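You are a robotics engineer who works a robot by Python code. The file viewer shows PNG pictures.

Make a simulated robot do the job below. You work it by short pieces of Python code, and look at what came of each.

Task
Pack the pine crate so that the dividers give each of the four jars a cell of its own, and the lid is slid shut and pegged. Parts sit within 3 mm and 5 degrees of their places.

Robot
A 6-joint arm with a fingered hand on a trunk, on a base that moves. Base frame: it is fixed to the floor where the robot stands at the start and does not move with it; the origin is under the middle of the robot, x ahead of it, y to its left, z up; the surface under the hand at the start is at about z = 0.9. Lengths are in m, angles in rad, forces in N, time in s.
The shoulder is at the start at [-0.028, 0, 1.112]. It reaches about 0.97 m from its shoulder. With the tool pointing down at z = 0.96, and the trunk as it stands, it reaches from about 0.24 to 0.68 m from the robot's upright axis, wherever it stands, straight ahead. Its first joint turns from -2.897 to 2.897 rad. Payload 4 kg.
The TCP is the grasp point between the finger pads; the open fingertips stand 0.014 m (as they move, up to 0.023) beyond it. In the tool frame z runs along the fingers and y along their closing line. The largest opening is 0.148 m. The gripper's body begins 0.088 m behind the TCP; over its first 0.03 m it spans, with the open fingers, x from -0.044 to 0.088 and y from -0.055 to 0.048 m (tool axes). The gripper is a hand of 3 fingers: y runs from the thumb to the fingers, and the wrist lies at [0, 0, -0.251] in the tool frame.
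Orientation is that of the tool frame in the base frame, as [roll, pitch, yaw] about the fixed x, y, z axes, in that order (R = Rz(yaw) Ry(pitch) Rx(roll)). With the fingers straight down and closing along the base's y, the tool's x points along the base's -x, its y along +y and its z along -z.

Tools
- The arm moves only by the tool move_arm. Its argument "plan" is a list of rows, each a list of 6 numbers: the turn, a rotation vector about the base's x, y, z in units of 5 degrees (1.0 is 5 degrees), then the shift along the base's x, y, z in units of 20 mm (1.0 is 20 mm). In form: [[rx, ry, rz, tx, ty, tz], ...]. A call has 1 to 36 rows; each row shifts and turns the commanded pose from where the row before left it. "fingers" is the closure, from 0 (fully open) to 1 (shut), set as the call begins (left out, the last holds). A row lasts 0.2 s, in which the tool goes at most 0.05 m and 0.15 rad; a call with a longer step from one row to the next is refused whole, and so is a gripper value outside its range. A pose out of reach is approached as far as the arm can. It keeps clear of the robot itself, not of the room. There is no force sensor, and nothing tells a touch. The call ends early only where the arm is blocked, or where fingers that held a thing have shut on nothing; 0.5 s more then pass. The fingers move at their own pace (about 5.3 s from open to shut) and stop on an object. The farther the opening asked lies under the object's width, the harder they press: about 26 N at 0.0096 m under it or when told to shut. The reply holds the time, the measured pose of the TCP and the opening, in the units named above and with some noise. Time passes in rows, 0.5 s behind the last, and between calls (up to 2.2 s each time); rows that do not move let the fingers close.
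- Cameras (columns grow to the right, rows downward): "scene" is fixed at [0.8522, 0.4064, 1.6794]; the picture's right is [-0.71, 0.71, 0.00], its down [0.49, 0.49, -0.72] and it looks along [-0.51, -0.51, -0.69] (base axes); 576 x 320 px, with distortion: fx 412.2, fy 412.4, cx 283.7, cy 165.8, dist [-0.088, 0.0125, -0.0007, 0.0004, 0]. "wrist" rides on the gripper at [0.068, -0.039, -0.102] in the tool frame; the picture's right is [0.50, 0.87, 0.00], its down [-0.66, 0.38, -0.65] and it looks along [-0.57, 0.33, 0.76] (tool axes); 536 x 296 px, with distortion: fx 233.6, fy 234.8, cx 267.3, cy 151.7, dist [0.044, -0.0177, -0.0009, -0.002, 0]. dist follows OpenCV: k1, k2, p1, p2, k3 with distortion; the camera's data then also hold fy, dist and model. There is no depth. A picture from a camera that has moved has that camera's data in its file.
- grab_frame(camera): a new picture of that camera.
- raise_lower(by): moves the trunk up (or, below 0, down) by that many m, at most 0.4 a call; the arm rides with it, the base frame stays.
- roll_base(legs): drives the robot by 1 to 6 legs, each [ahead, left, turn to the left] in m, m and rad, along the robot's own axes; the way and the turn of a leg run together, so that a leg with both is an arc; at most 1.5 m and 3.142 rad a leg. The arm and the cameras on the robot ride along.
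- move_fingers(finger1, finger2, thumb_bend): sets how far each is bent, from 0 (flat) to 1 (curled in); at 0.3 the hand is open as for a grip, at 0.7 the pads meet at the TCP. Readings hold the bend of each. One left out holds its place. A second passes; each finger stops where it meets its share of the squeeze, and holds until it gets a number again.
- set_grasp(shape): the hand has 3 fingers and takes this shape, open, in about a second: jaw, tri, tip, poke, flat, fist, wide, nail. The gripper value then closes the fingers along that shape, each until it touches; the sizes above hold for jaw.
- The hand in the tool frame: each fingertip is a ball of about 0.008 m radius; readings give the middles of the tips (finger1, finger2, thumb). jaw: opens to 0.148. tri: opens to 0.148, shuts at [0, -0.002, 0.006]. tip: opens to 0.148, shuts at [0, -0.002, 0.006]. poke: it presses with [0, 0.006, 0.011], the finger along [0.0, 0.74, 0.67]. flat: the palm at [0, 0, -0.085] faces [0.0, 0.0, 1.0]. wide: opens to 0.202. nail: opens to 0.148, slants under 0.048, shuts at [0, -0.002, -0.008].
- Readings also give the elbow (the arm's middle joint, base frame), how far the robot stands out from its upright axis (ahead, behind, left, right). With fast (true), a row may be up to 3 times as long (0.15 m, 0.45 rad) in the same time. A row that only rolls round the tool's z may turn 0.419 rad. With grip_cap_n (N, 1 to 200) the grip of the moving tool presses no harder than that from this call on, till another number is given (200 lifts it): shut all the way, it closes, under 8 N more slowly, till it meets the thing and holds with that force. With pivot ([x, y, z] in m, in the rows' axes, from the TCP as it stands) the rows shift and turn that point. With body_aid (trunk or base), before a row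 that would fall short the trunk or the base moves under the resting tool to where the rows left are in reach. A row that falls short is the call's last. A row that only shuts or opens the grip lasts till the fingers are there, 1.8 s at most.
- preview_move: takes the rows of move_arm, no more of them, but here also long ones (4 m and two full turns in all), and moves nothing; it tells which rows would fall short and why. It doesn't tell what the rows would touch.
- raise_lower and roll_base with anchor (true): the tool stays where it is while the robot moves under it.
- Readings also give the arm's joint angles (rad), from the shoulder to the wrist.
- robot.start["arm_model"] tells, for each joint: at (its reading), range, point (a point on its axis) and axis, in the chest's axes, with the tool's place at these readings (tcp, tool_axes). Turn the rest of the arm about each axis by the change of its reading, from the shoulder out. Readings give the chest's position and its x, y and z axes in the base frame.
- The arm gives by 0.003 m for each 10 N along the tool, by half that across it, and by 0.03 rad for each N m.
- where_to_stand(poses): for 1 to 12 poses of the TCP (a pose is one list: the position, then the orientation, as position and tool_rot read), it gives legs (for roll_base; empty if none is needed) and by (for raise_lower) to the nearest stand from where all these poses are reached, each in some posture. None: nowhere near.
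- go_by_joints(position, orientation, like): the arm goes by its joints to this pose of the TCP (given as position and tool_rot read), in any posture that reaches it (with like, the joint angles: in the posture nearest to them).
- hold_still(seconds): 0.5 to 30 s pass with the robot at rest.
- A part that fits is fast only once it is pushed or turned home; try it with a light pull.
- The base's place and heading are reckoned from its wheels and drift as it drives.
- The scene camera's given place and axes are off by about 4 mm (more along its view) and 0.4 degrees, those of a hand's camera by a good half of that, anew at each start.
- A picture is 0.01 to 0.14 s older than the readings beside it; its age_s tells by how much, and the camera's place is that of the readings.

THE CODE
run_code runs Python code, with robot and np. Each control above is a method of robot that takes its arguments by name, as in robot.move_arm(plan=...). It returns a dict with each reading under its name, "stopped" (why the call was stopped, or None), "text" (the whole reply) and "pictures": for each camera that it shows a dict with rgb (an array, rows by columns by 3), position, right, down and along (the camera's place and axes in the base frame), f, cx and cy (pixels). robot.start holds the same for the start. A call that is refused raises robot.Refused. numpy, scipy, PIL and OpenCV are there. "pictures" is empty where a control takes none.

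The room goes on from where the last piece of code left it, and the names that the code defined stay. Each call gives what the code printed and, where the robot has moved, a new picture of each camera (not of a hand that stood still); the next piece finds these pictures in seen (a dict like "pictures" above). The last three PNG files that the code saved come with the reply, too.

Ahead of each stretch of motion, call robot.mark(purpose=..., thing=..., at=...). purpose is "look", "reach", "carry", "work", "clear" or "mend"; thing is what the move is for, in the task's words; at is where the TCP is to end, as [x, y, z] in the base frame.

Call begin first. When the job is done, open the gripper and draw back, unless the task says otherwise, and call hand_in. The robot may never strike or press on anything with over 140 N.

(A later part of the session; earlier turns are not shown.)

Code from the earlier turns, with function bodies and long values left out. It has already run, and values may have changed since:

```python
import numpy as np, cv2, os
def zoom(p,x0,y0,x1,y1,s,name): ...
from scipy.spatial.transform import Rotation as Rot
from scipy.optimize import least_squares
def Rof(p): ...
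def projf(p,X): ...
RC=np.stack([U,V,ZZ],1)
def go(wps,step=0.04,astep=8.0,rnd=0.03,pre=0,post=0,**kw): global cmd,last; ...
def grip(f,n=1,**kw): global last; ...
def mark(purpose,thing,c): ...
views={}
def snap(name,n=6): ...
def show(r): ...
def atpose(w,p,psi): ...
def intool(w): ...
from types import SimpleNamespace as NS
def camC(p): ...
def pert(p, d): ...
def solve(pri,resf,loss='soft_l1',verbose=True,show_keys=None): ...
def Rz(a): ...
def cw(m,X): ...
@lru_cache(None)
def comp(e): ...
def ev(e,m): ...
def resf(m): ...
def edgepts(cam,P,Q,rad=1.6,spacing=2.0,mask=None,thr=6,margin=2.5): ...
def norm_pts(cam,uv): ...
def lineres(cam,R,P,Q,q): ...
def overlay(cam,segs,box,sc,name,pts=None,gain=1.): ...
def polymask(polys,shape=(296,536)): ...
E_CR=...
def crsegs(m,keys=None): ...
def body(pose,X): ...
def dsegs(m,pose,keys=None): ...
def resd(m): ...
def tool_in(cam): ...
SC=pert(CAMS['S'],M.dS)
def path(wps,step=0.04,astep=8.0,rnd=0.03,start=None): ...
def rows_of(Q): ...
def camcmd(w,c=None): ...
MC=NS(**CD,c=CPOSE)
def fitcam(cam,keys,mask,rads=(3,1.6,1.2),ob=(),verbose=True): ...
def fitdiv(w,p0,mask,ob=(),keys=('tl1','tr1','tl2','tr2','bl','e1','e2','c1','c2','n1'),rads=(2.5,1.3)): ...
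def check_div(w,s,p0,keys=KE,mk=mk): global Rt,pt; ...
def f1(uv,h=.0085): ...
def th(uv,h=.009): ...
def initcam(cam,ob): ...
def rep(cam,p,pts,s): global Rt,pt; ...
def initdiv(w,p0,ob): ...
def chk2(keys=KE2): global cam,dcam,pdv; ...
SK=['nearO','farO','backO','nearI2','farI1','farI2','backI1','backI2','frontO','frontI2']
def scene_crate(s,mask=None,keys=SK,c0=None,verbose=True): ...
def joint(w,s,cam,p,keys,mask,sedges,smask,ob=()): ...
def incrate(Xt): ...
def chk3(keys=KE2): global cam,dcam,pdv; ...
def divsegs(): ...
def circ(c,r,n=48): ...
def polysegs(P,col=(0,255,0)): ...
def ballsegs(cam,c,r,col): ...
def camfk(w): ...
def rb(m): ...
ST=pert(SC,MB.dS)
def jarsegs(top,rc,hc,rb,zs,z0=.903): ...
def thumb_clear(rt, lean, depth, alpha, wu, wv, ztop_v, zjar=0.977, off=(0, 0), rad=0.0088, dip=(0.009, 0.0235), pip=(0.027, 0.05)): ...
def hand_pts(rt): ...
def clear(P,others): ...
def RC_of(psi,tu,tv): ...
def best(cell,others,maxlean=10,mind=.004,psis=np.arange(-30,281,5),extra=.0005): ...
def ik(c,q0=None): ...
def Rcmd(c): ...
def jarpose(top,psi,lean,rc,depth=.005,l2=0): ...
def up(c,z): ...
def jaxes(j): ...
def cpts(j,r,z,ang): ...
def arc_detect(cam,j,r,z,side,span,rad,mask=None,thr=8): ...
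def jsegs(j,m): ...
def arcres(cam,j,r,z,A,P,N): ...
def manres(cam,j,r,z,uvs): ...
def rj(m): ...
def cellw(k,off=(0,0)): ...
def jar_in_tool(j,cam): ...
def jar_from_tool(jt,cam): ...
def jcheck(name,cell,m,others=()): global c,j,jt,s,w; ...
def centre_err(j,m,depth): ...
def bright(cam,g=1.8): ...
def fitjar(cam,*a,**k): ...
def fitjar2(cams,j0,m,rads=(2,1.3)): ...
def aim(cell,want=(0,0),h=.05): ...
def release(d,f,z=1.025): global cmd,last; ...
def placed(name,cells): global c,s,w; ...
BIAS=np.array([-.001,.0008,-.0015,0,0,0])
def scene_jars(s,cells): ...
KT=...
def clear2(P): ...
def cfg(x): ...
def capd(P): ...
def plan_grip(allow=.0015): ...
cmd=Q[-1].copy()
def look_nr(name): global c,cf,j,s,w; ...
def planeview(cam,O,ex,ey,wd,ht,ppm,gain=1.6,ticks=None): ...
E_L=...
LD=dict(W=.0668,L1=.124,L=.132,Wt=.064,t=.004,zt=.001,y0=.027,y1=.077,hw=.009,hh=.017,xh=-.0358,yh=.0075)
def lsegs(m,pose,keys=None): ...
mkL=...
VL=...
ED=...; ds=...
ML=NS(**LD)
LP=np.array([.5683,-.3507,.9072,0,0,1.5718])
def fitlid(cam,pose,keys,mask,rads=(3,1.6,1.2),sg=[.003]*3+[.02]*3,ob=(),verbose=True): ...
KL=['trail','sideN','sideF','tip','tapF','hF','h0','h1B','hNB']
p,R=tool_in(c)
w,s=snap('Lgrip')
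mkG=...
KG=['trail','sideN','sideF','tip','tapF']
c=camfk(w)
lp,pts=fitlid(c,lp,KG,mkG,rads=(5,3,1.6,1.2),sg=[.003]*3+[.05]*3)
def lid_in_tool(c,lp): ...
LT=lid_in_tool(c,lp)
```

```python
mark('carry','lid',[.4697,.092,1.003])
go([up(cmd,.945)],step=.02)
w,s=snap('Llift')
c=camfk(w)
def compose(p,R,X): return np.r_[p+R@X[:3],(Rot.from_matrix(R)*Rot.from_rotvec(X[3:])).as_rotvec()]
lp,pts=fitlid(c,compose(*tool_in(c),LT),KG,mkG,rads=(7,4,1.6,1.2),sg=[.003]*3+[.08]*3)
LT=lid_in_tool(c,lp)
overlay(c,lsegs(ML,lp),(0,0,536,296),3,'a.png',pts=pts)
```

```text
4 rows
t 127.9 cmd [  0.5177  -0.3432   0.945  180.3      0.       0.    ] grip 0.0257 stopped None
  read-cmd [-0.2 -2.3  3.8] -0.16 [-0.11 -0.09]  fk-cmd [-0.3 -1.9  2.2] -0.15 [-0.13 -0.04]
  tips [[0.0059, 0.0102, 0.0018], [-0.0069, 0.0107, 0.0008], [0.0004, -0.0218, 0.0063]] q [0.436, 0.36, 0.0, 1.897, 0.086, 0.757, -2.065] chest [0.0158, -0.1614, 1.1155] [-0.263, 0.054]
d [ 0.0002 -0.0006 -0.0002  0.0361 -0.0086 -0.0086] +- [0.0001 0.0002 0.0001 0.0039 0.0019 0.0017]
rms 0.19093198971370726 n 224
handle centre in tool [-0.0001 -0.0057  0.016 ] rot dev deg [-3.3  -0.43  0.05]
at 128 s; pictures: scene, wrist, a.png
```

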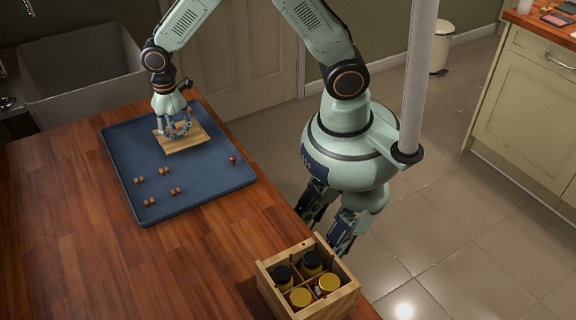

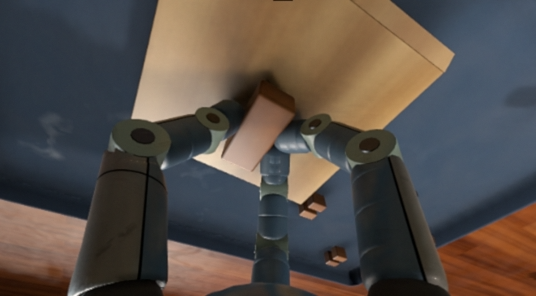

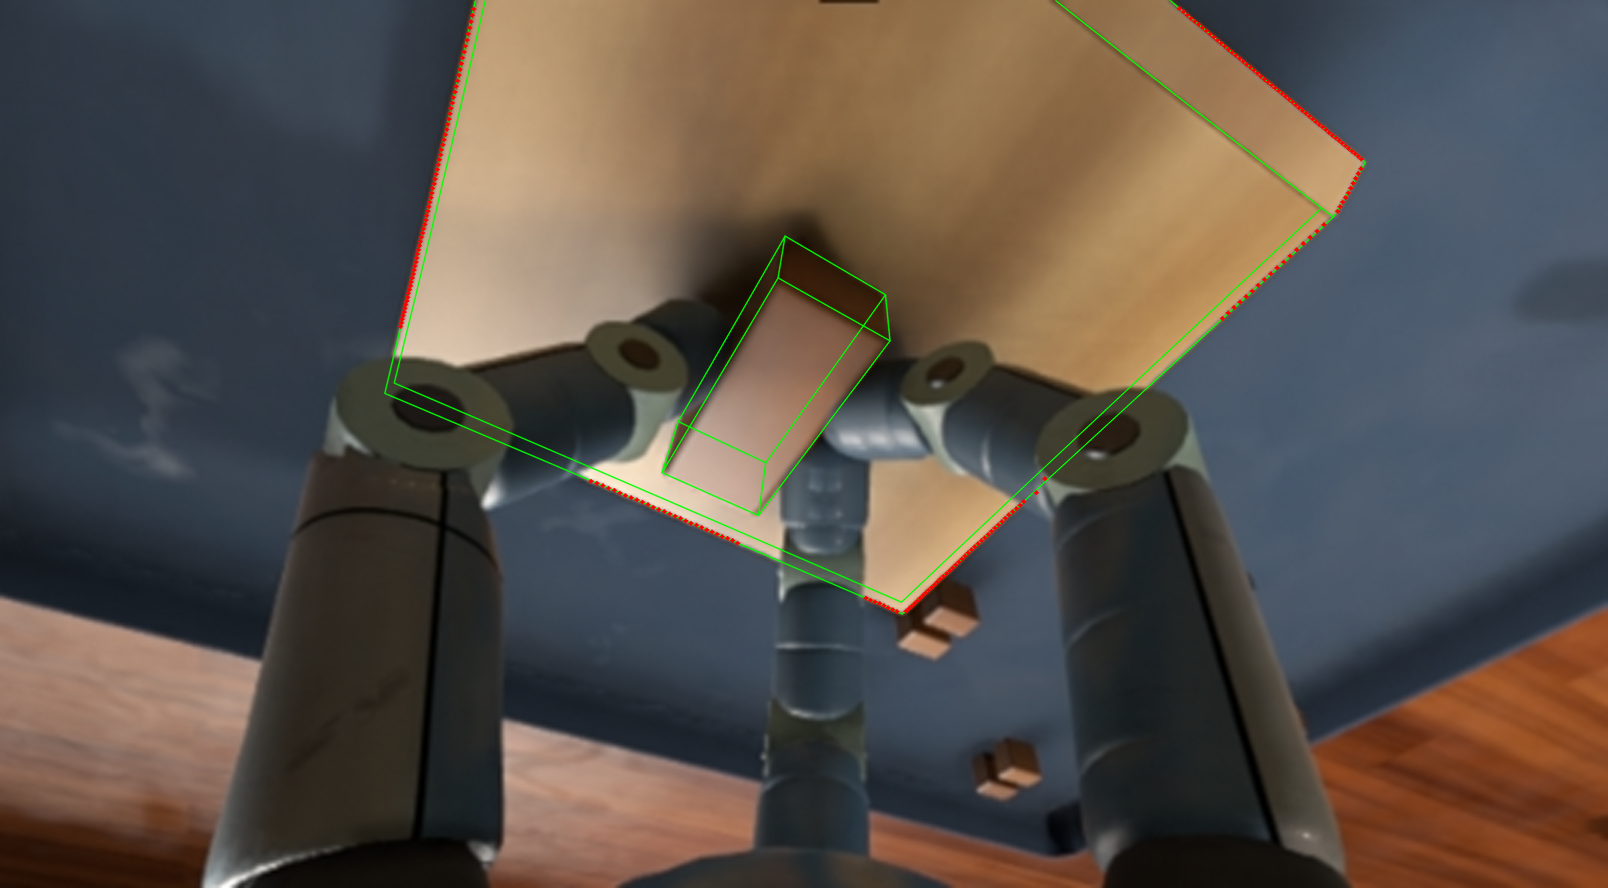

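```python
w,s=snap('Llift2')
c=camfk(w)
lp,pts=fitlid(c,compose(*tool_in(c),LT),KG+['hNB','h0'],mkG&False|polymask([[(60,296),(80,120),(130,110),(175,98),(225,92),(240,106),(218,150),(165,175),(175,296)],[(254,145),(290,145),(290,296),(245,296)],[(290,115),(300,108),(360,98),(440,120),(465,296),(355,296),(350,170),(315,155)]]),rads=(3,1.6,1.2),sg=[.003]*3+[.08]*3)
LT=lid_in_tool(c,lp)
cs=scene_crate(s);print(cs,MC.c)
def cmd_for(pose,X,psi0):
    # command (no bias) that puts the held body (pose X in tool) at pose
    Rt=Rot.from_rotvec(pose[3:]).as_matrix()@Rot.from_rotvec(X[3:]).as_matrix().T;p=pose[:3]-Rt@X[:3]
    r=least_squares(lambda a:Rot.from_matrix(RC.T@Rcmd(np.r_[p,a])@Rt.T).as_rotvec(),[psi0,0,0]);return np.r_[p,r.x]
def lid_goal(ins,dz=0.): return np.r_[cw(MC,[0,-MC.B-ML.L+ins,-.0079+dz]),0,0,MC.c[3]]
print(cmd_for(lid_goal(-.012,.001),LT,90),cmd_for(lid_goal(ML.L),LT,90))
overlay(dict(ST,rgb=s['rgb']),lsegs(ML,lp),(140,105,220,165),16,'c.png')
```

```text
d [-0.0001  0.0001  0.     -0.0027 -0.0013 -0.0015] +- [0.0001 0.0001 0.0001 0.002  0.0017 0.0013]
rms 0.4112685135339132 n 256
handle centre in tool [-0.     -0.0056  0.016 ] rot dev deg [-3.14 -0.51  0.14]
crate moved mm [-0.06  0.36] deg -0.23
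[ 0.4647  0.2547  0.9957 -0.0036] [ 0.4646  0.2547  0.9957 -0.005 ]
[ 0.4703  0.0856  1.0044 89.8521  3.1403 -0.5124] [ 0.471   0.2302  1.0034 89.8521  3.1403 -0.5124]
at 128 s; pictures: c.png
```

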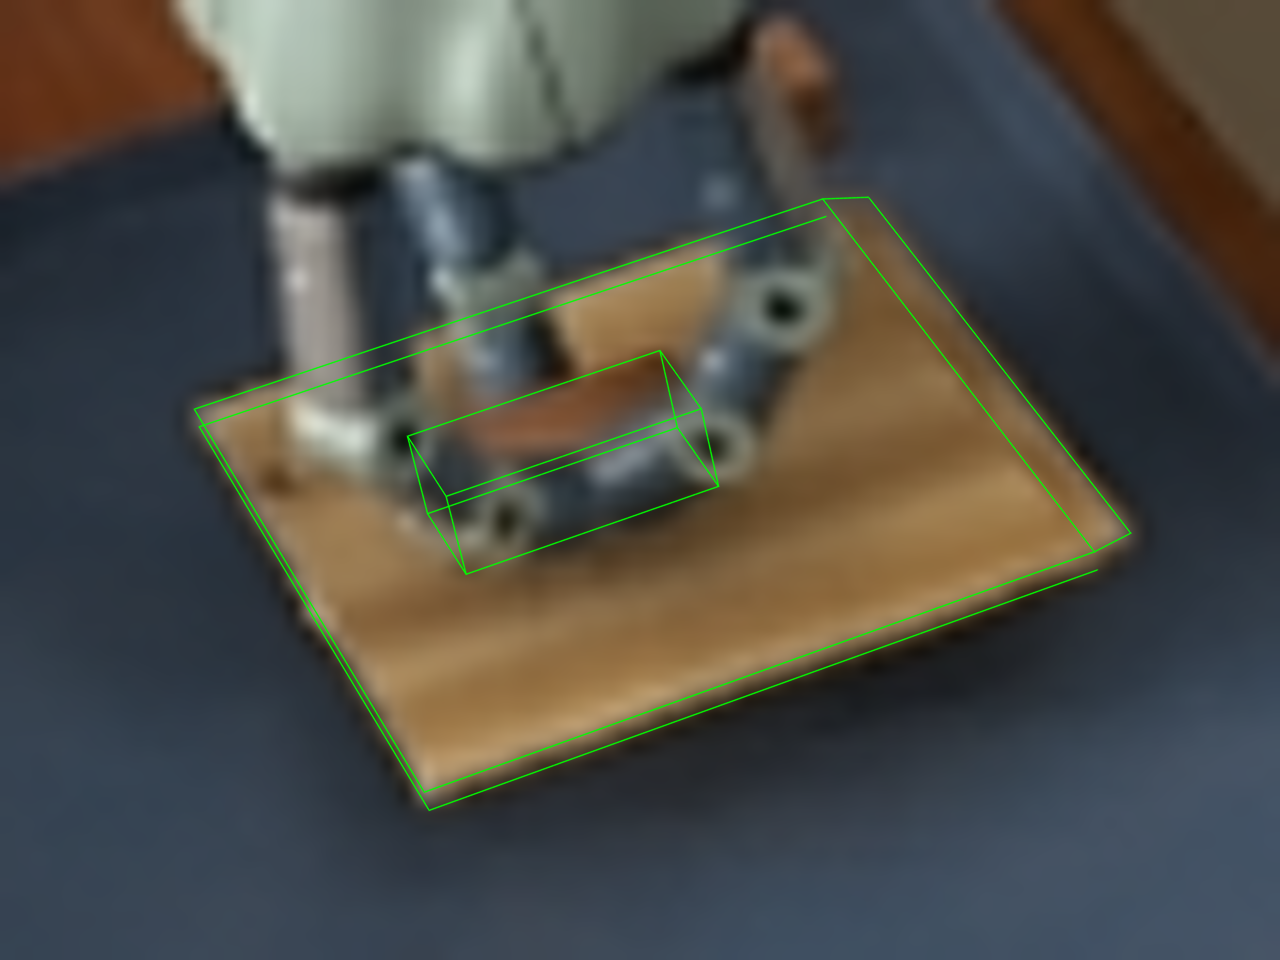

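```python
MC.c=np.array([.4646,.2547,.9957,-.0043])
P0=cmd_for(lid_goal(-.012,.001),LT,90)+BIAS
mark('carry','lid',P0)
go([[.515,-.325,1.0,177,2,-.4],np.r_[P0[0],.0,P0[2]+.002,P0[3:]],P0],rnd=[.04,.04])
w,s=snap('Lmouth')
mkG2=polymask([[(60,296),(80,120),(130,110),(175,98),(225,92),(240,106),(218,150),(165,175),(175,296)],[(254,145),(290,145),(290,296),(245,296)],[(290,115),(300,108),(360,98),(440,120),(465,296),(355,296),(350,170),(315,155)]])
c=camfk(w)
lp,pts=fitlid(c,compose(*tool_in(c),LT),KG,mkG2,rads=(4,2,1.2),sg=[.003]*3+[.08]*3)
LT=lid_in_tool(c,lp)
overlay(c,lsegs(ML,lp,KG)+crsegs(MC,KT),(0,0,536,296),3,'a.png',pts=pts)
overlay(dict(SC,rgb=s['rgb']),lsegs(ML,lp,KG+['tapN'])+crsegs(MC,KT),(215,180,375,320),8,'b.png',gain=1.3)
```

```text
17 rows
t 131.7 cmd [ 0.4693  0.0865  1.003  89.8894  3.1403 -0.5124] grip 0.0257 stopped None
  read-cmd [ 1.8 -1.3  2.9] -0.11 [-2.95  0.47]  fk-cmd [ 1.4 -1.3  2.4] -0.06 [-3.02  0.37]
  tips [[0.0059, 0.0102, 0.0018], [-0.006, 0.0102, 0.0011], [0.0004, -0.0218, 0.0063]] q [-0.559, 0.253, 0.0, 1.883, -0.054, 0.925, 0.595] chest [0.0158, -0.1613, 1.1155] [-0.263, 0.054]
d [-0.0002 -0.0001 -0.      0.003  -0.006   0.0013] +- [0.0002 0.0001 0.0001 0.002  0.0042 0.0016]
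rms 0.16398308422742405 n 222
handle centre in tool [-0.0001 -0.0057  0.016 ] rot dev deg [-3.48 -0.33  0.06]
at 132 s; pictures: scene, wrist, a.png, b.png
```

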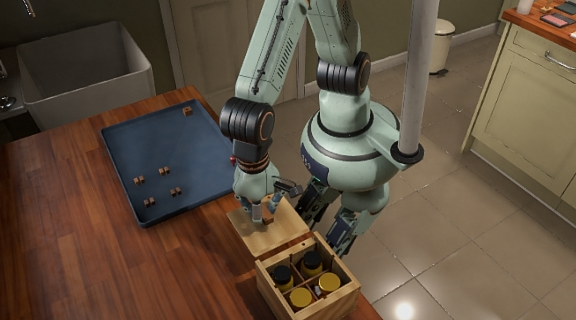

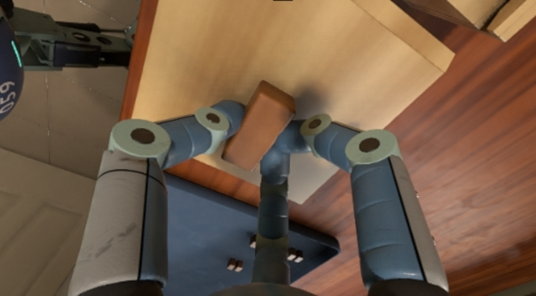

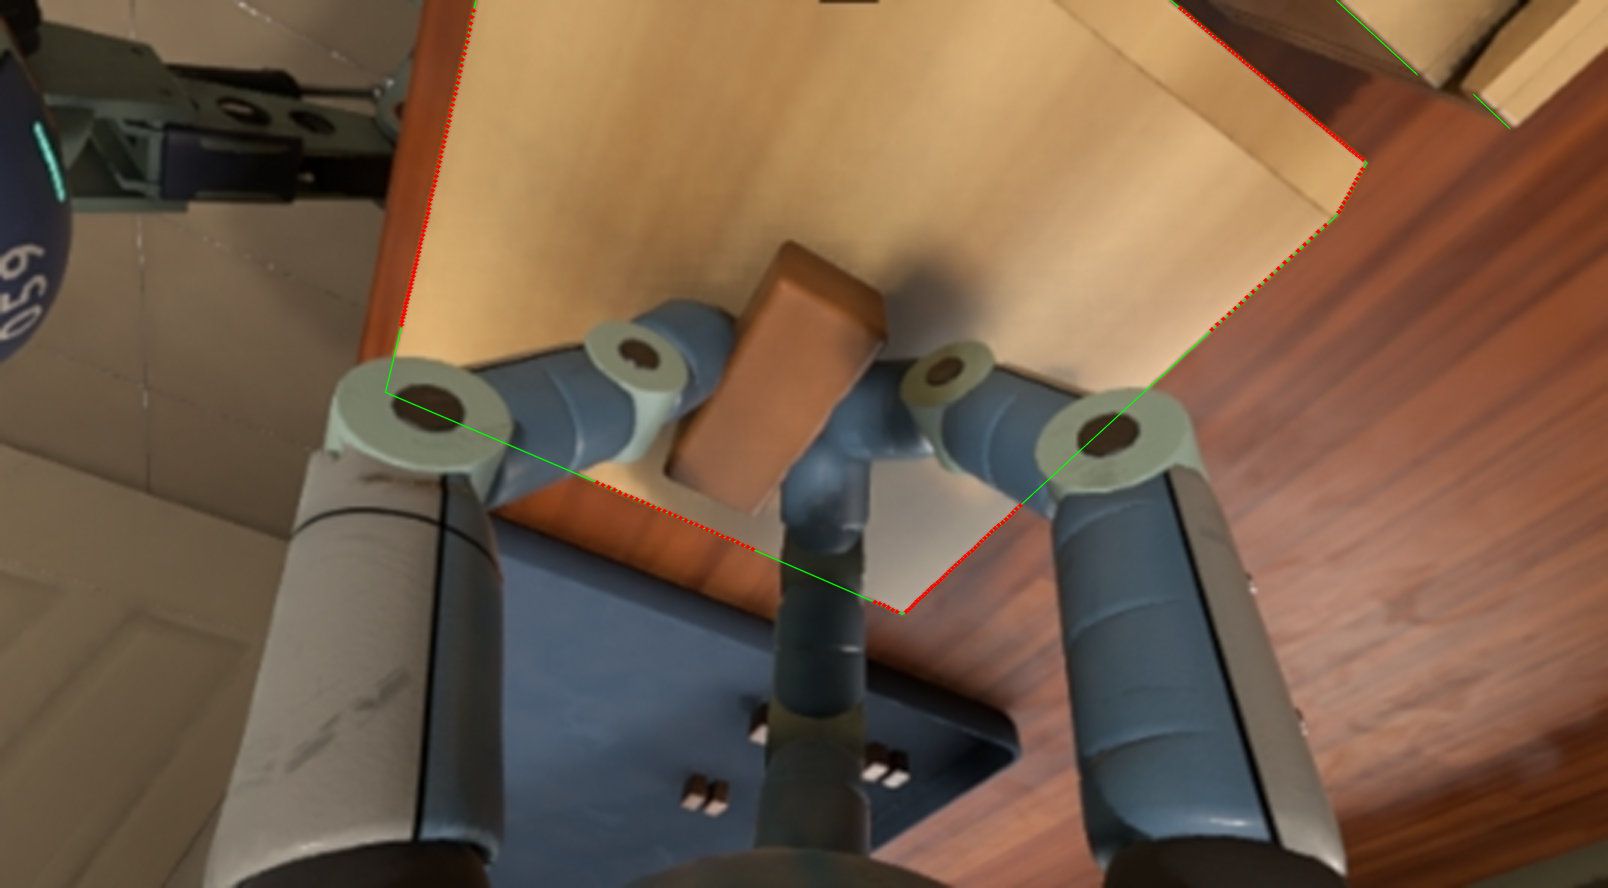

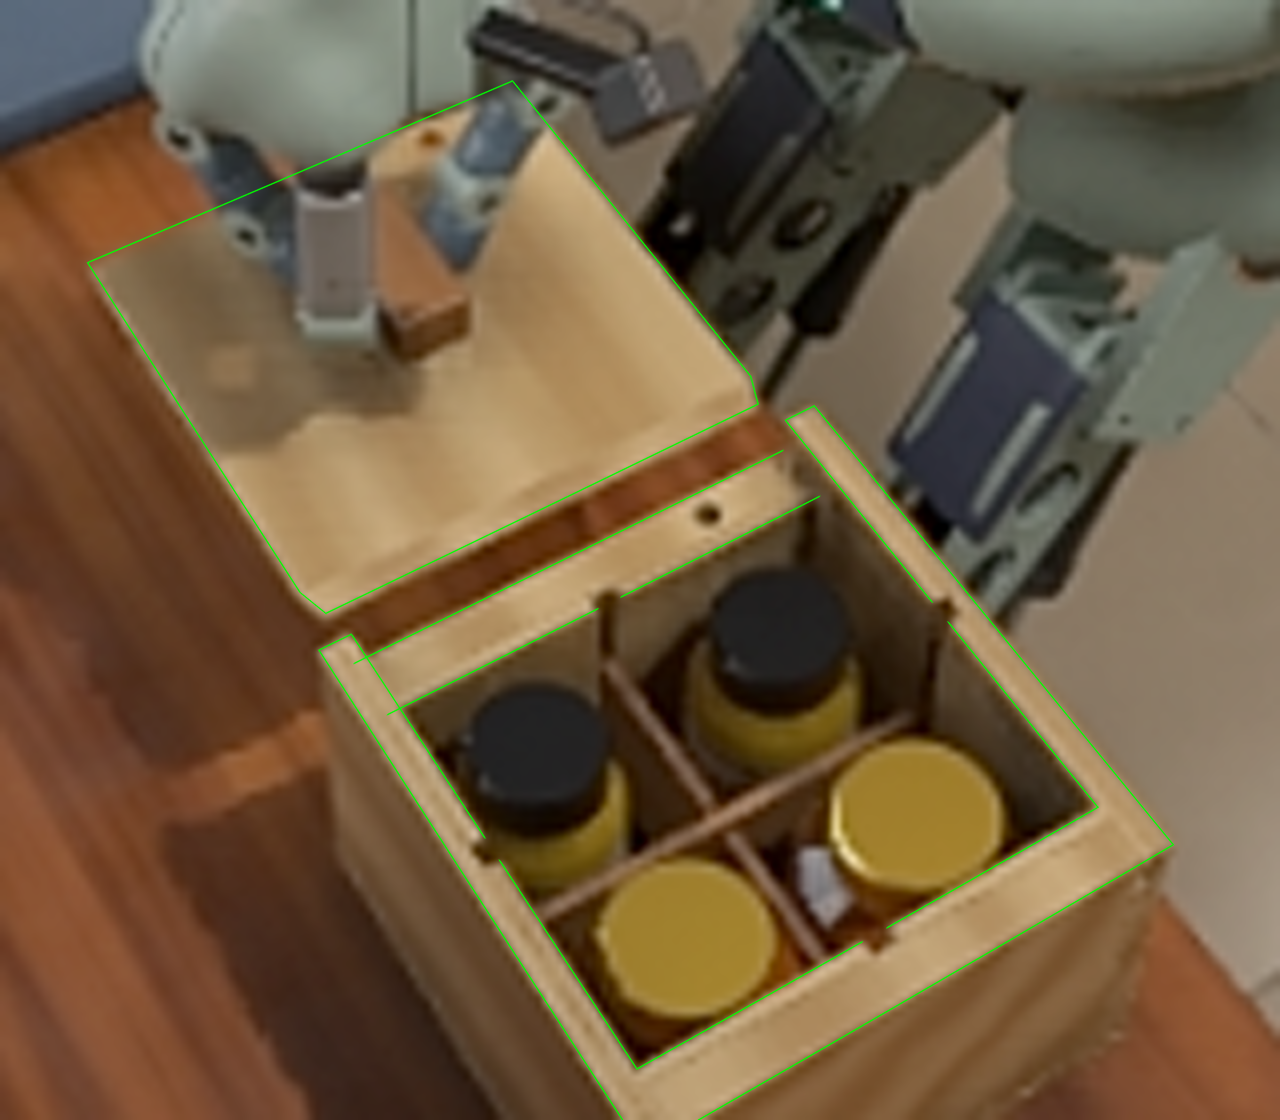

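```python
def clipseg(cam,P,Q):
    X=np.linspace(P,Q,200);uv=projf(cam,X);h,wd=cam['rgb'].shape[:2]
    ok=np.where((uv[:,0]>0)&(uv[:,0]<wd)&(uv[:,1]>0)&(uv[:,1]<h))[0]
    return None if len(ok)<3 else (X[ok[0]],X[ok[-1]])
def epts(cam,P,Q,**kw):
    sg=clipseg(cam,P,Q);return np.zeros((0,2)) if sg is None else edgepts(cam,*sg,**kw)
def lid_report(lp):
    Rc=Rz(MC.c[3]);loc=lambda X:(body(lp,X)-MC.c[:3])@Rc
    for n,X in[('tipN',[-ML.W,ML.L,0]),('tipF',[ML.W,ML.L,0]),('trailN',[-ML.W,0,0]),('trailF',[ML.W,0,0])]:
        q=loc(X);print(n,'du %.1f  v-from-mouth %.1f  top z %.1f'%((q[0]-X[0])*1e3,(q[1]+MC.B)*1e3,q[2]*1e3))
    print('rot deg',np.degrees(Rot.from_matrix(Rc.T@Rot.from_rotvec(lp[3:]).as_matrix()).as_rotvec()).round(2))
def joint(w,s,lp0,LW,CW,LS,CS,mw,ms,rads=(2,1.2)):
    cams={'w':camfk(w),'s':dict(SC,rgb=s['rgb'])};ctr=np.array([0,.05,.01])
    def mk(d):
        R=Rot.from_rotvec(d[3:])*Rot.from_rotvec(lp0[3:]);return np.r_[body(lp0,ctr)+d[:3]-R.apply(ctr),R.as_rotvec()]
    loc=lambda e:np.array([ev(x,ML) for x in(E_L[e] if isinstance(e,str) else e)])
    crs=lambda e:cw(MC,[ev(x,MC) for x in(E_CR[e] if isinstance(e,str) else e)])
    m=NS(d=np.zeros(6),w=np.zeros(6),s=np.zeros(6))
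    for rad in rads:
        ED=[]
        for k,Ls,Cs,mask in(('w',LW,CW,mw),('s',LS,CS,ms)):
            c=pert(cams[k],getattr(m,k))
            for e in Ls:
                X=loc(e);p=epts(c,*body(mk(m.d),X),rad=rad,mask=mask)
                if len(p):ED.append((k,1,X,p,norm_pts(c,p)))
            for e in Cs:
                X=crs(e);p=epts(c,*X,rad=rad,mask=mask)
                if len(p):ED.append((k,0,X,p,norm_pts(c,p)))
        def f(m):
            cs={k:pert(cams[k],getattr(m,k)) for k in cams};Rs={k:Rof(c) for k,c in cs.items()};l=mk(m.d)
            return np.concatenate([lineres(cs[k],Rs[k],*(body(l,X) if il else X),q)/(.3 if k=='w' else .25)/max(1,np.sqrt(len(q)/4)) for k,il,X,p,q in ED])
        m,res=solve({'d':(np.zeros(6),np.array([.005]*3+[.05]*3)),'w':(np.zeros(6),np.array([.001]*3+[.003]*3)),'s':(np.zeros(6),np.array([.001]*3+[.001]*3))},f,verbose=rad==rads[-1])
    cs={k:pert(cams[k],getattr(m,k)) for k in cams};P={k:np.concatenate([e[3] for e in ED if e[0]==k]) for k in cams};lid_report(mk(m.d))
    return mk(m.d),cs,P
msL=polymask([[(230,170),(302,170),(302,198),(285,200),(278,218),(262,228),(245,222),(232,205)]],(320,576))
lid_report(lp)
lp2,cs,P=joint(w,s,lp,KG,['frontO','endF','farO'],KG,['nearO','farO','frontO','frontI1','frontI2','backI1','backI2','nearI1','nearI2','endN'],mkG2,msL)
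extra=[clipseg(cs['w'],*cw(MC,X)) for X in ([[MC.A,-MC.B,0],[MC.A,0,0]],[[MC.a,-MC.B,0],[MC.a,0,0]],[[MC.a+MC.sd,-MC.B,-.0126],[MC.a+MC.sd,0,-.0126]],[[MC.a,-MC.B+.007,-.0072],[MC.a,0,-.0072]],[[MC.a,-MC.B+.007,-.0072],[MC.a,-MC.B,-.0045]])]
overlay(cs['w'],lsegs(ML,lp2,KG)+crsegs(MC,KT)+[e for e in extra if e],(400,0,536,90),12,'a.png',pts=P['w'])
```

```text
tipN du 0.3  v-from-mouth -12.7  top z -6.5
tipF du 0.3  v-from-mouth -12.6  top z -5.4
trailN du 0.3  v-from-mouth -145.3  top z -6.5
trailF du 0.3  v-from-mouth -145.2  top z -5.5
rot deg [ 0.02 -0.46  0.03]
d [ 0.0005  0.0002 -0.0012 -0.0006  0.0055 -0.0035] +- [0.0003 0.0002 0.0003 0.0027 0.0044 0.0024]
w [ 0.0006  0.0001 -0.0012  0.0005  0.0009 -0.0024] +- [0.0004 0.0004 0.0003 0.0023 0.0027 0.0021]
s [-0.0003 -0.0001 -0.0003 -0.0002 -0.0001  0.    ] +- [0.0006 0.0006 0.0007 0.0008 0.0008 0.0008]
rms 0.20525055454654753 n 500
tipN du 1.0  v-from-mouth -12.3  top z -7.4
tipF du 1.0  v-from-mouth -12.7  top z -7.1
trailN du 0.6  v-from-mouth -144.9  top z -7.4
trailF du 0.6  v-from-mouth -145.3  top z -7.0
rot deg [-0.01 -0.14 -0.17]
at 132 s; pictures: a.png
```

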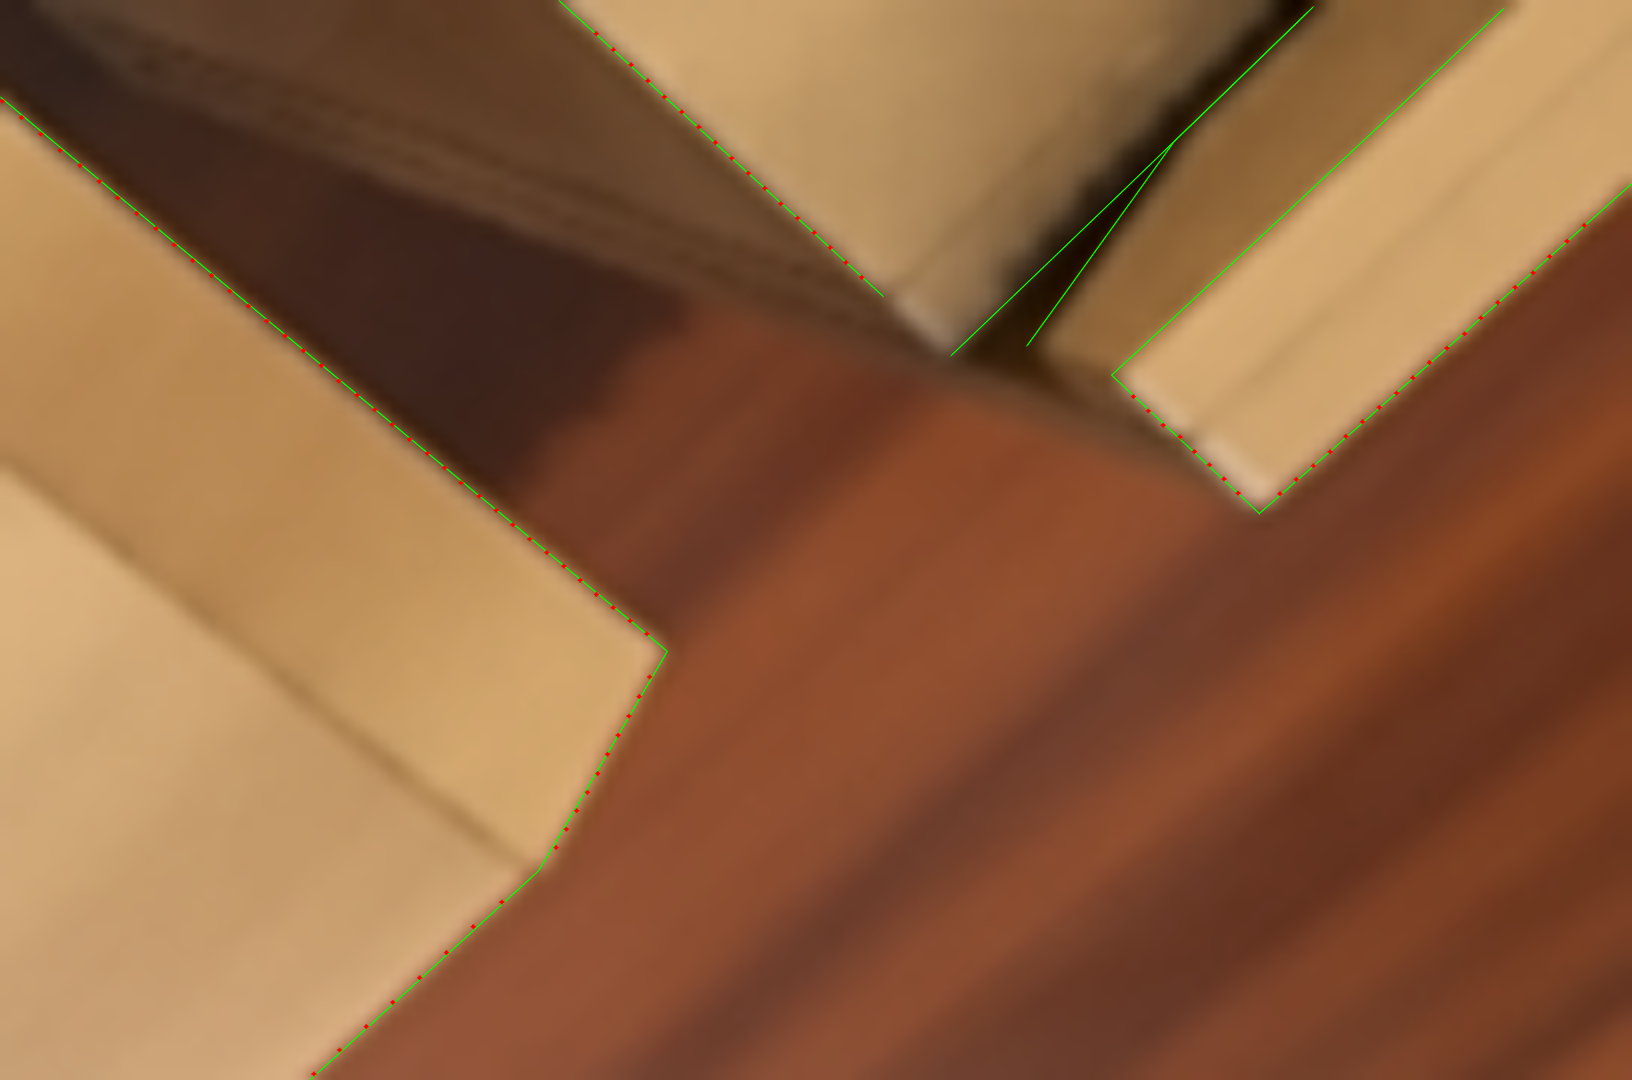

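```python
mark('work','lid',[.470,.231,1.003])
go([cmd+[-.0005,.0375,-.0005,.1,.2,0]],step=.01)
w,s=snap('Lin')
def lidcheck(w,s,ms,CS,LW=KG,CW=('endF','farO')):
    global LT
    c=camfk(w)
    lp,pts=fitlid(c,compose(*tool_in(c),LT),LW,mkG2,rads=(3,2,1.2),sg=[.002]*3+[.03]*3)
    LT=lid_in_tool(c,lp);lid_report(lp)
    scene_crate(s,mask=ms,keys=CS)
    cr=[clipseg(c,*e) for e in crsegs(MC,KT)]
    overlay(c,lsegs(ML,lp,KG)+[e for e in cr if e],(0,0,536,296),3,'a.png',pts=pts)
    overlay(dict(SC,rgb=s['rgb']),lsegs(ML,lp,KG+['tapN'])+crsegs(MC,KT),(215,180,375,320),8,'b.png',gain=1.3)
    return lp
print(SK)
lp=lidcheck(w,s,None,[k for k in SK if not k.startswith(('front','end'))])
```

```text
7 rows
t 133.6 cmd [ 0.4688  0.124   1.0025 89.9894  3.3403 -0.5124] grip 0.0257 stopped None
  read-cmd [ 0.8 -0.9  1.4] -0.09 [-3.47  0.64]  fk-cmd [ 1.5 -0.6  0.9] -0.15 [-3.44  0.56]
  tips [[0.0059, 0.0102, 0.0018], [-0.006, 0.0102, 0.0011], [0.0004, -0.0218, 0.0063]] q [-0.625, 0.309, 0.0, 1.808, -0.051, 0.951, 0.658] chest [0.0158, -0.1614, 1.1155] [-0.263, 0.054]
['nearO', 'farO', 'backO', 'nearI2', 'farI1', 'farI2', 'backI1', 'backI2', 'frontO', 'frontI2']
d [-0.      0.     -0.0001 -0.0044 -0.002  -0.0043] +- [0.0002 0.0001 0.0001 0.002  0.0042 0.0016]
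rms 0.38091939380658174 n 210
handle centre in tool [-0.0001 -0.0057  0.0161] rot dev deg [-3.6  -0.58  0.31]
tipN du -0.1  v-from-mouth 25.8  top z -8.3
tipF du -0.1  v-from-mouth 25.4  top z -7.9
trailN du -0.6  v-from-mouth -106.8  top z -8.2
trailF du -0.6  v-from-mouth -107.2  top z -7.9
rot deg [-0.04 -0.15 -0.21]
crate moved mm [-0.07  0.41] deg -0.23
at 134 s; pictures: scene, wrist, a.png, b.png
```

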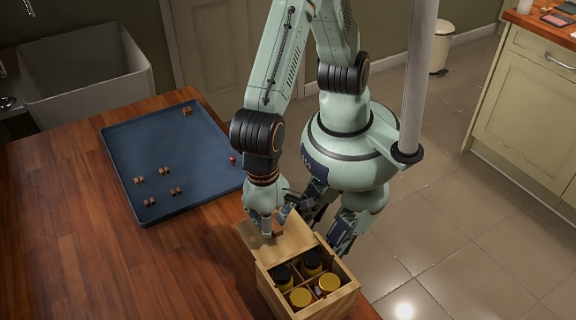

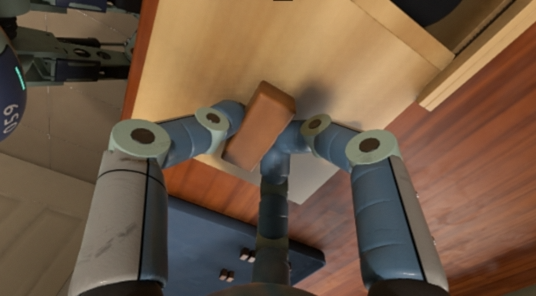

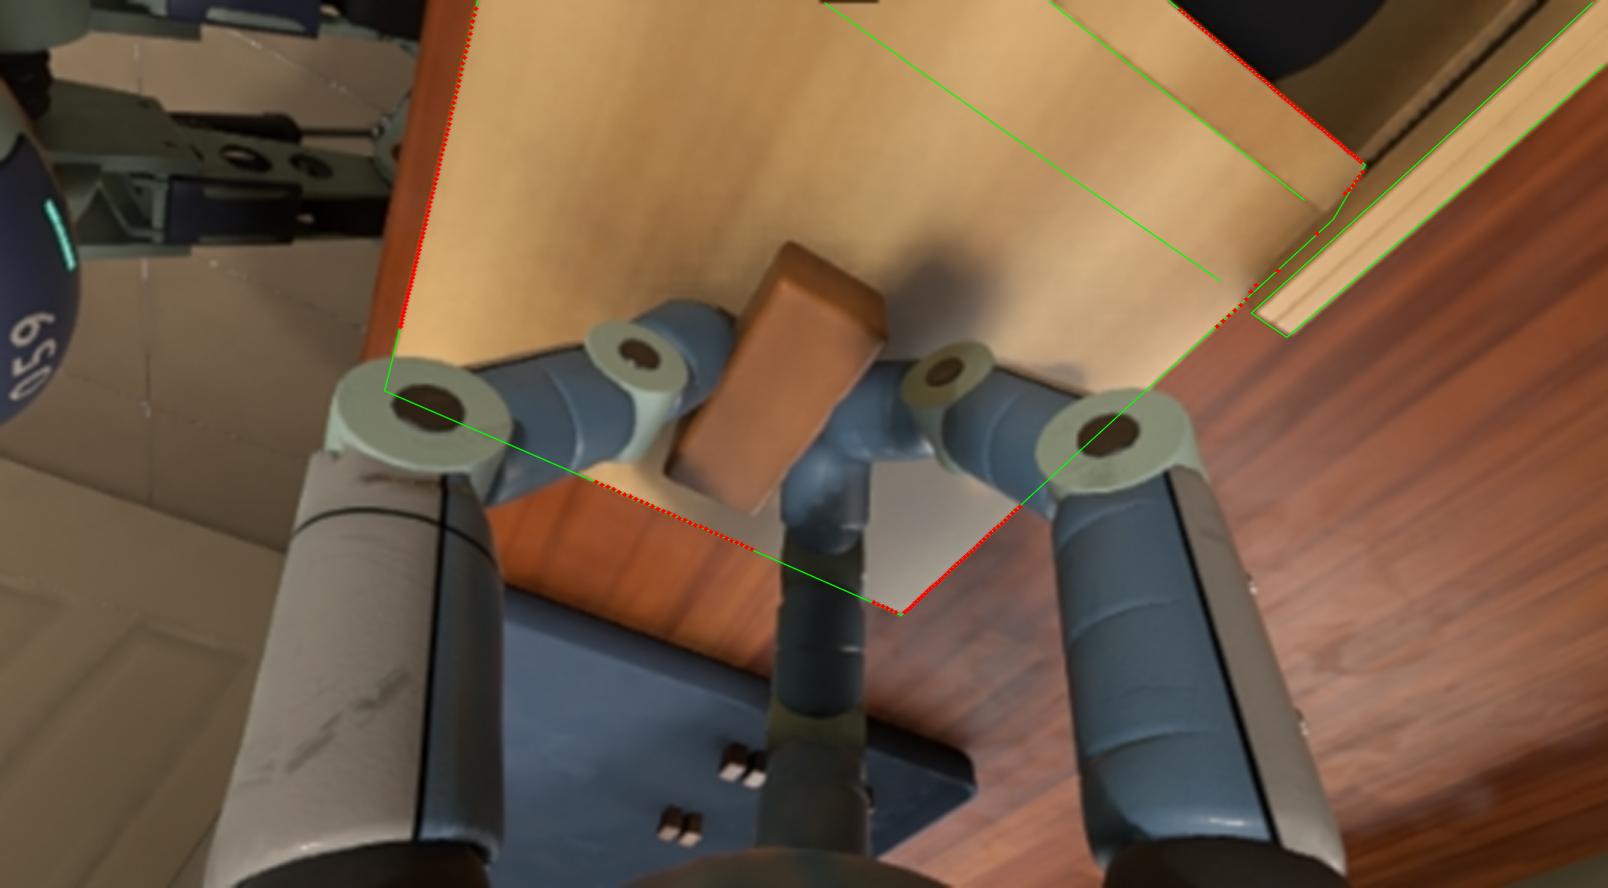

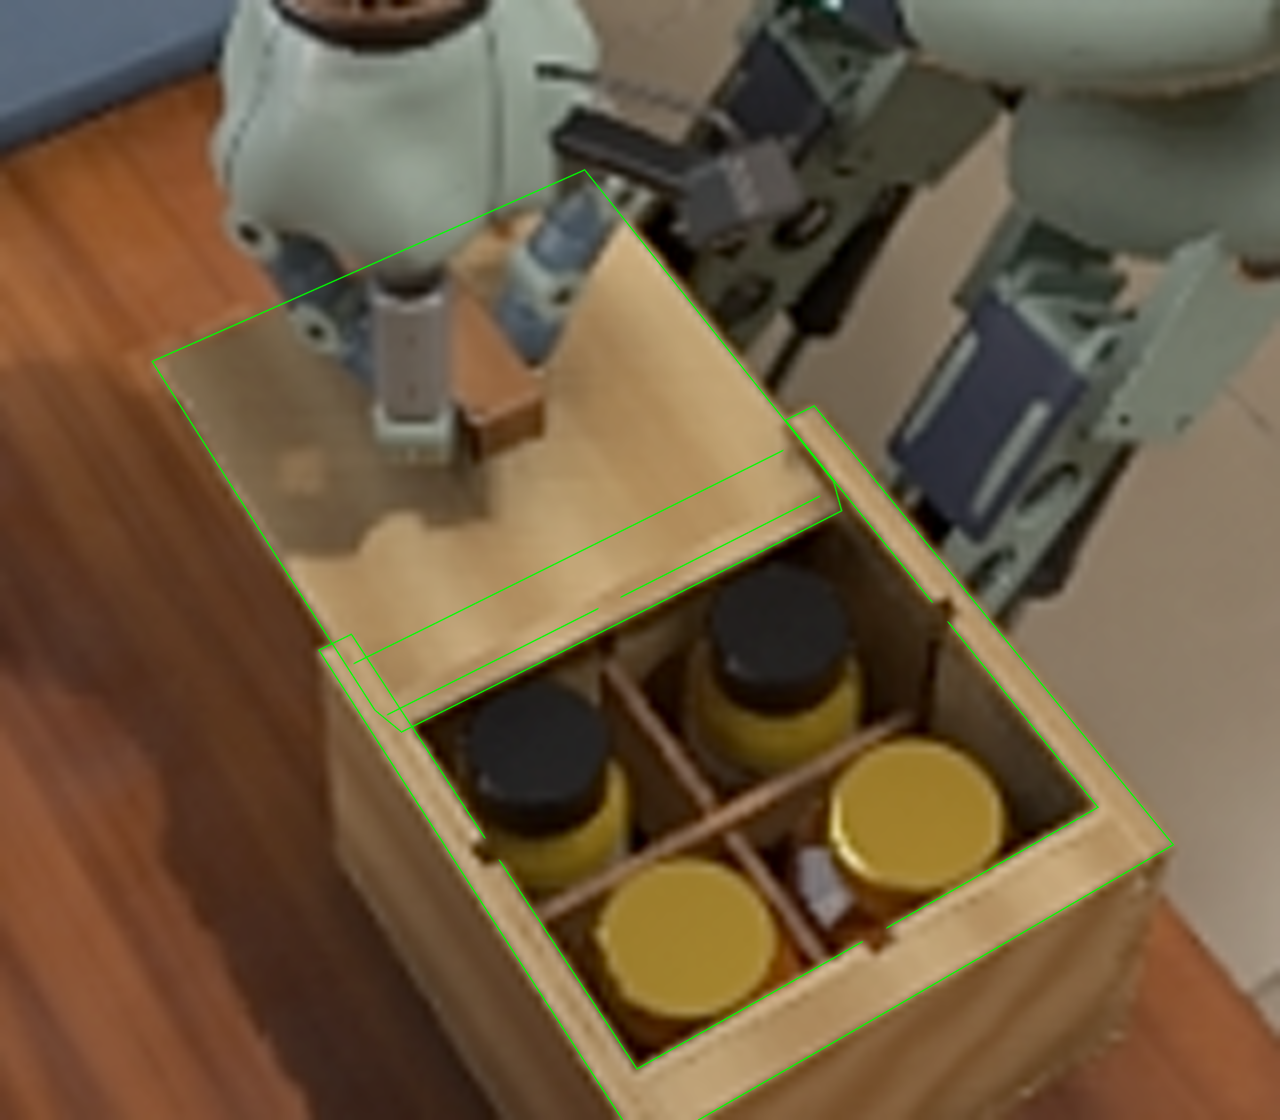

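```python
go([cmd+[.0003,.075,.0002,0,0,0]],step=.0125)
w,s=snap('Lin2')
lp=lidcheck(w,s,None,['nearO','farO','backO','nearI2','farI2','backI1','backI2'],LW=['trail','tip','hNB','h1B','hF'])
```

```text
9 rows
t 135.7 cmd [ 0.4691  0.199   1.0027 89.9894  3.3403 -0.5124] grip 0.0257 stopped None
  read-cmd [ 0.7 -2.2  1.1] -0.21 [-3.35  0.64]  fk-cmd [ 1.1 -2.   1. ] -0.09 [-3.37  0.6 ]
  tips [[0.0059, 0.0102, 0.0018], [-0.006, 0.0102, 0.0011], [0.0004, -0.0218, 0.0063]] q [-0.742, 0.422, 0.0, 1.634, -0.059, 1.016, 0.775] chest [0.0159, -0.1614, 1.1155] [-0.263, 0.054]
d [ 0.0002 -0.0003 -0.0005 -0.0016 -0.0106  0.011 ] +- [0.0001 0.0001 0.0002 0.0026 0.0038 0.002 ]
rms 0.5245446293549237 n 144
handle centre in tool [-0.0005 -0.0054  0.0166] rot dev deg [-4.2  -0.68 -0.32]
tipN du -1.1  v-from-mouth 98.3  top z -9.3
tipF du -1.1  v-from-mouth 99.5  top z -7.4
trailN du 0.0  v-from-mouth -34.3  top z -9.1
trailF du 0.0  v-from-mouth -33.1  top z -7.2
rot deg [-0.08 -0.83  0.48]
crate moved mm [-0.24  0.46] deg -0.39
at 136 s; pictures: scene, wrist, a.png, b.png
```

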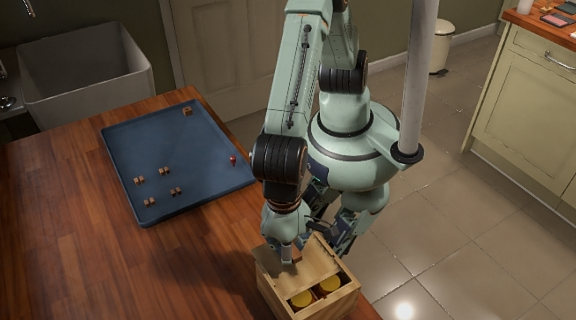

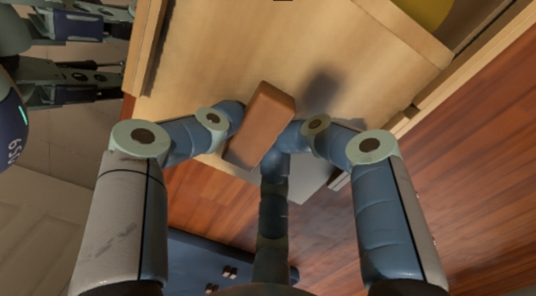

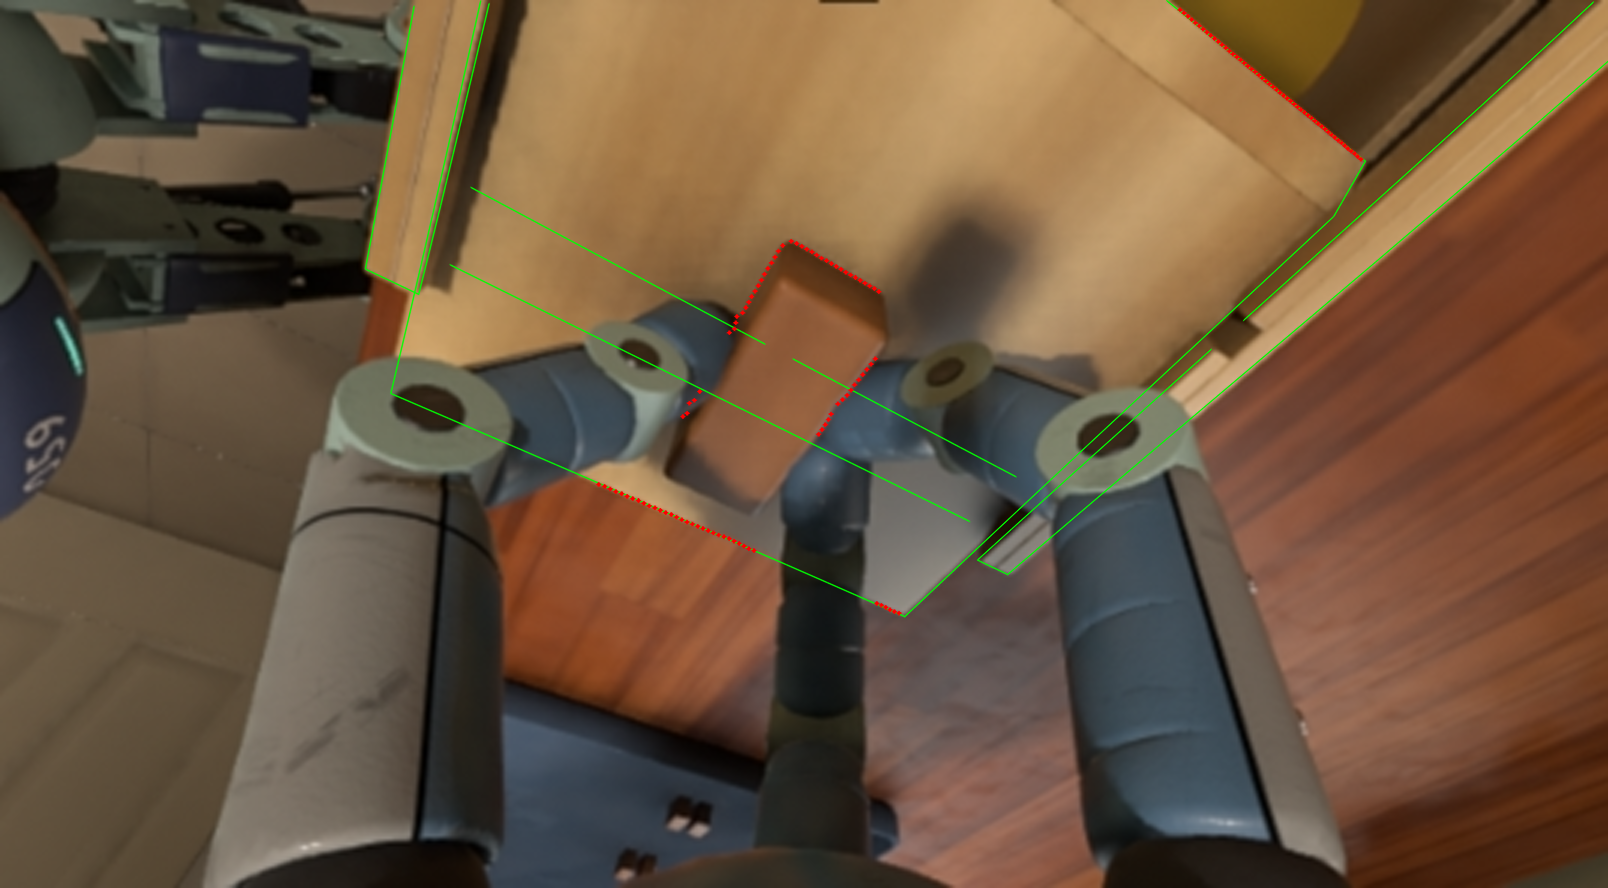

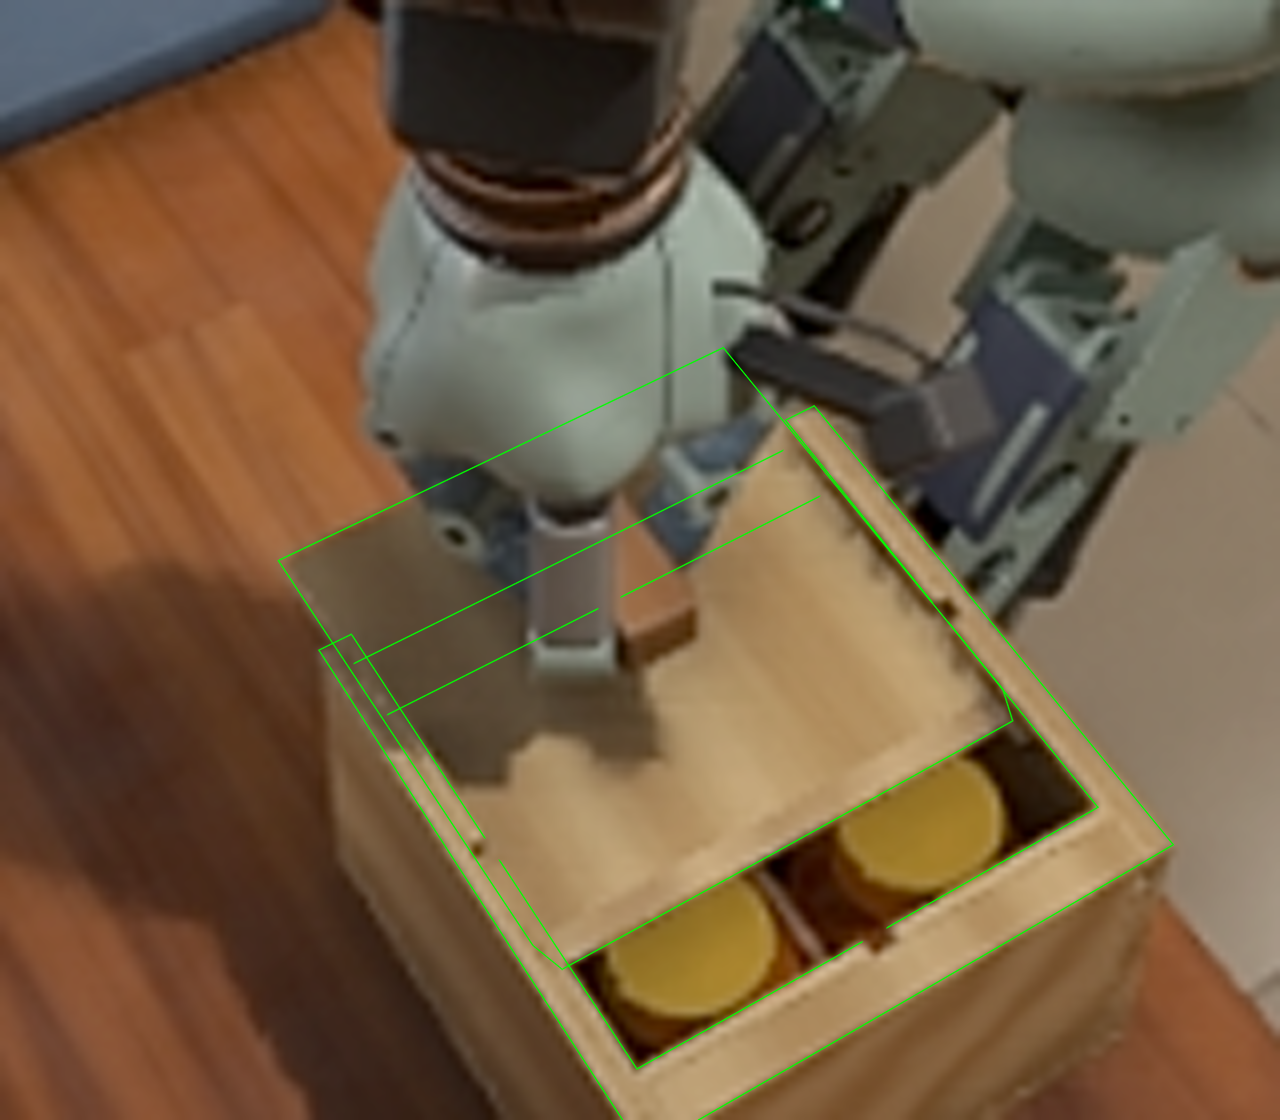

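```python
go([cmd+[.0002,.0347,.0001,0,0,0]],step=.01)
w,s=snap('Lshut')
lp=lidcheck(w,s,None,['farO','backO','farI2','backI1','backI2'],LW=['trail','h1B'])
zoom(w,340,0,536,120,8,'c.png')
```

```text
6 rows
t 137.0 cmd [ 0.4693  0.2337  1.0028 89.9894  3.3403 -0.5124] grip 0.0257 stopped None
  read-cmd [ 1.2 -1.6  0.9] -0.15 [-3.58  0.52]  fk-cmd [ 1.  -2.4  1.6] -0.15 [-3.45  0.55]
  tips [[0.0059, 0.0102, 0.0018], [-0.006, 0.0102, 0.0011], [0.0004, -0.0218, 0.0063]] q [-0.789, 0.483, 0.0, 1.534, -0.061, 1.059, 0.822] chest [0.0158, -0.1615, 1.1156] [-0.263, 0.054]
d [ 0.     -0.0003 -0.0001  0.0032  0.0051  0.0058] +- [0.002  0.0006 0.0016 0.0163 0.0146 0.0136]
rms 0.23034253421260453 n 57
handle centre in tool [-0.0007 -0.0054  0.0166] rot dev deg [-3.91 -0.51 -0.65]
tipN du -1.6  v-from-mouth 132.1  top z -8.1
tipF du -1.6  v-from-mouth 133.8  top z -7.0
trailN du 0.2  v-from-mouth -0.5  top z -8.2
trailF du 0.1  v-from-mouth 1.2  top z -7.1
rot deg [ 0.06 -0.46  0.74]
crate moved mm [-0.25  0.72] deg -0.52
at 137 s; pictures: scene, wrist, a.png, b.png, c.png
```

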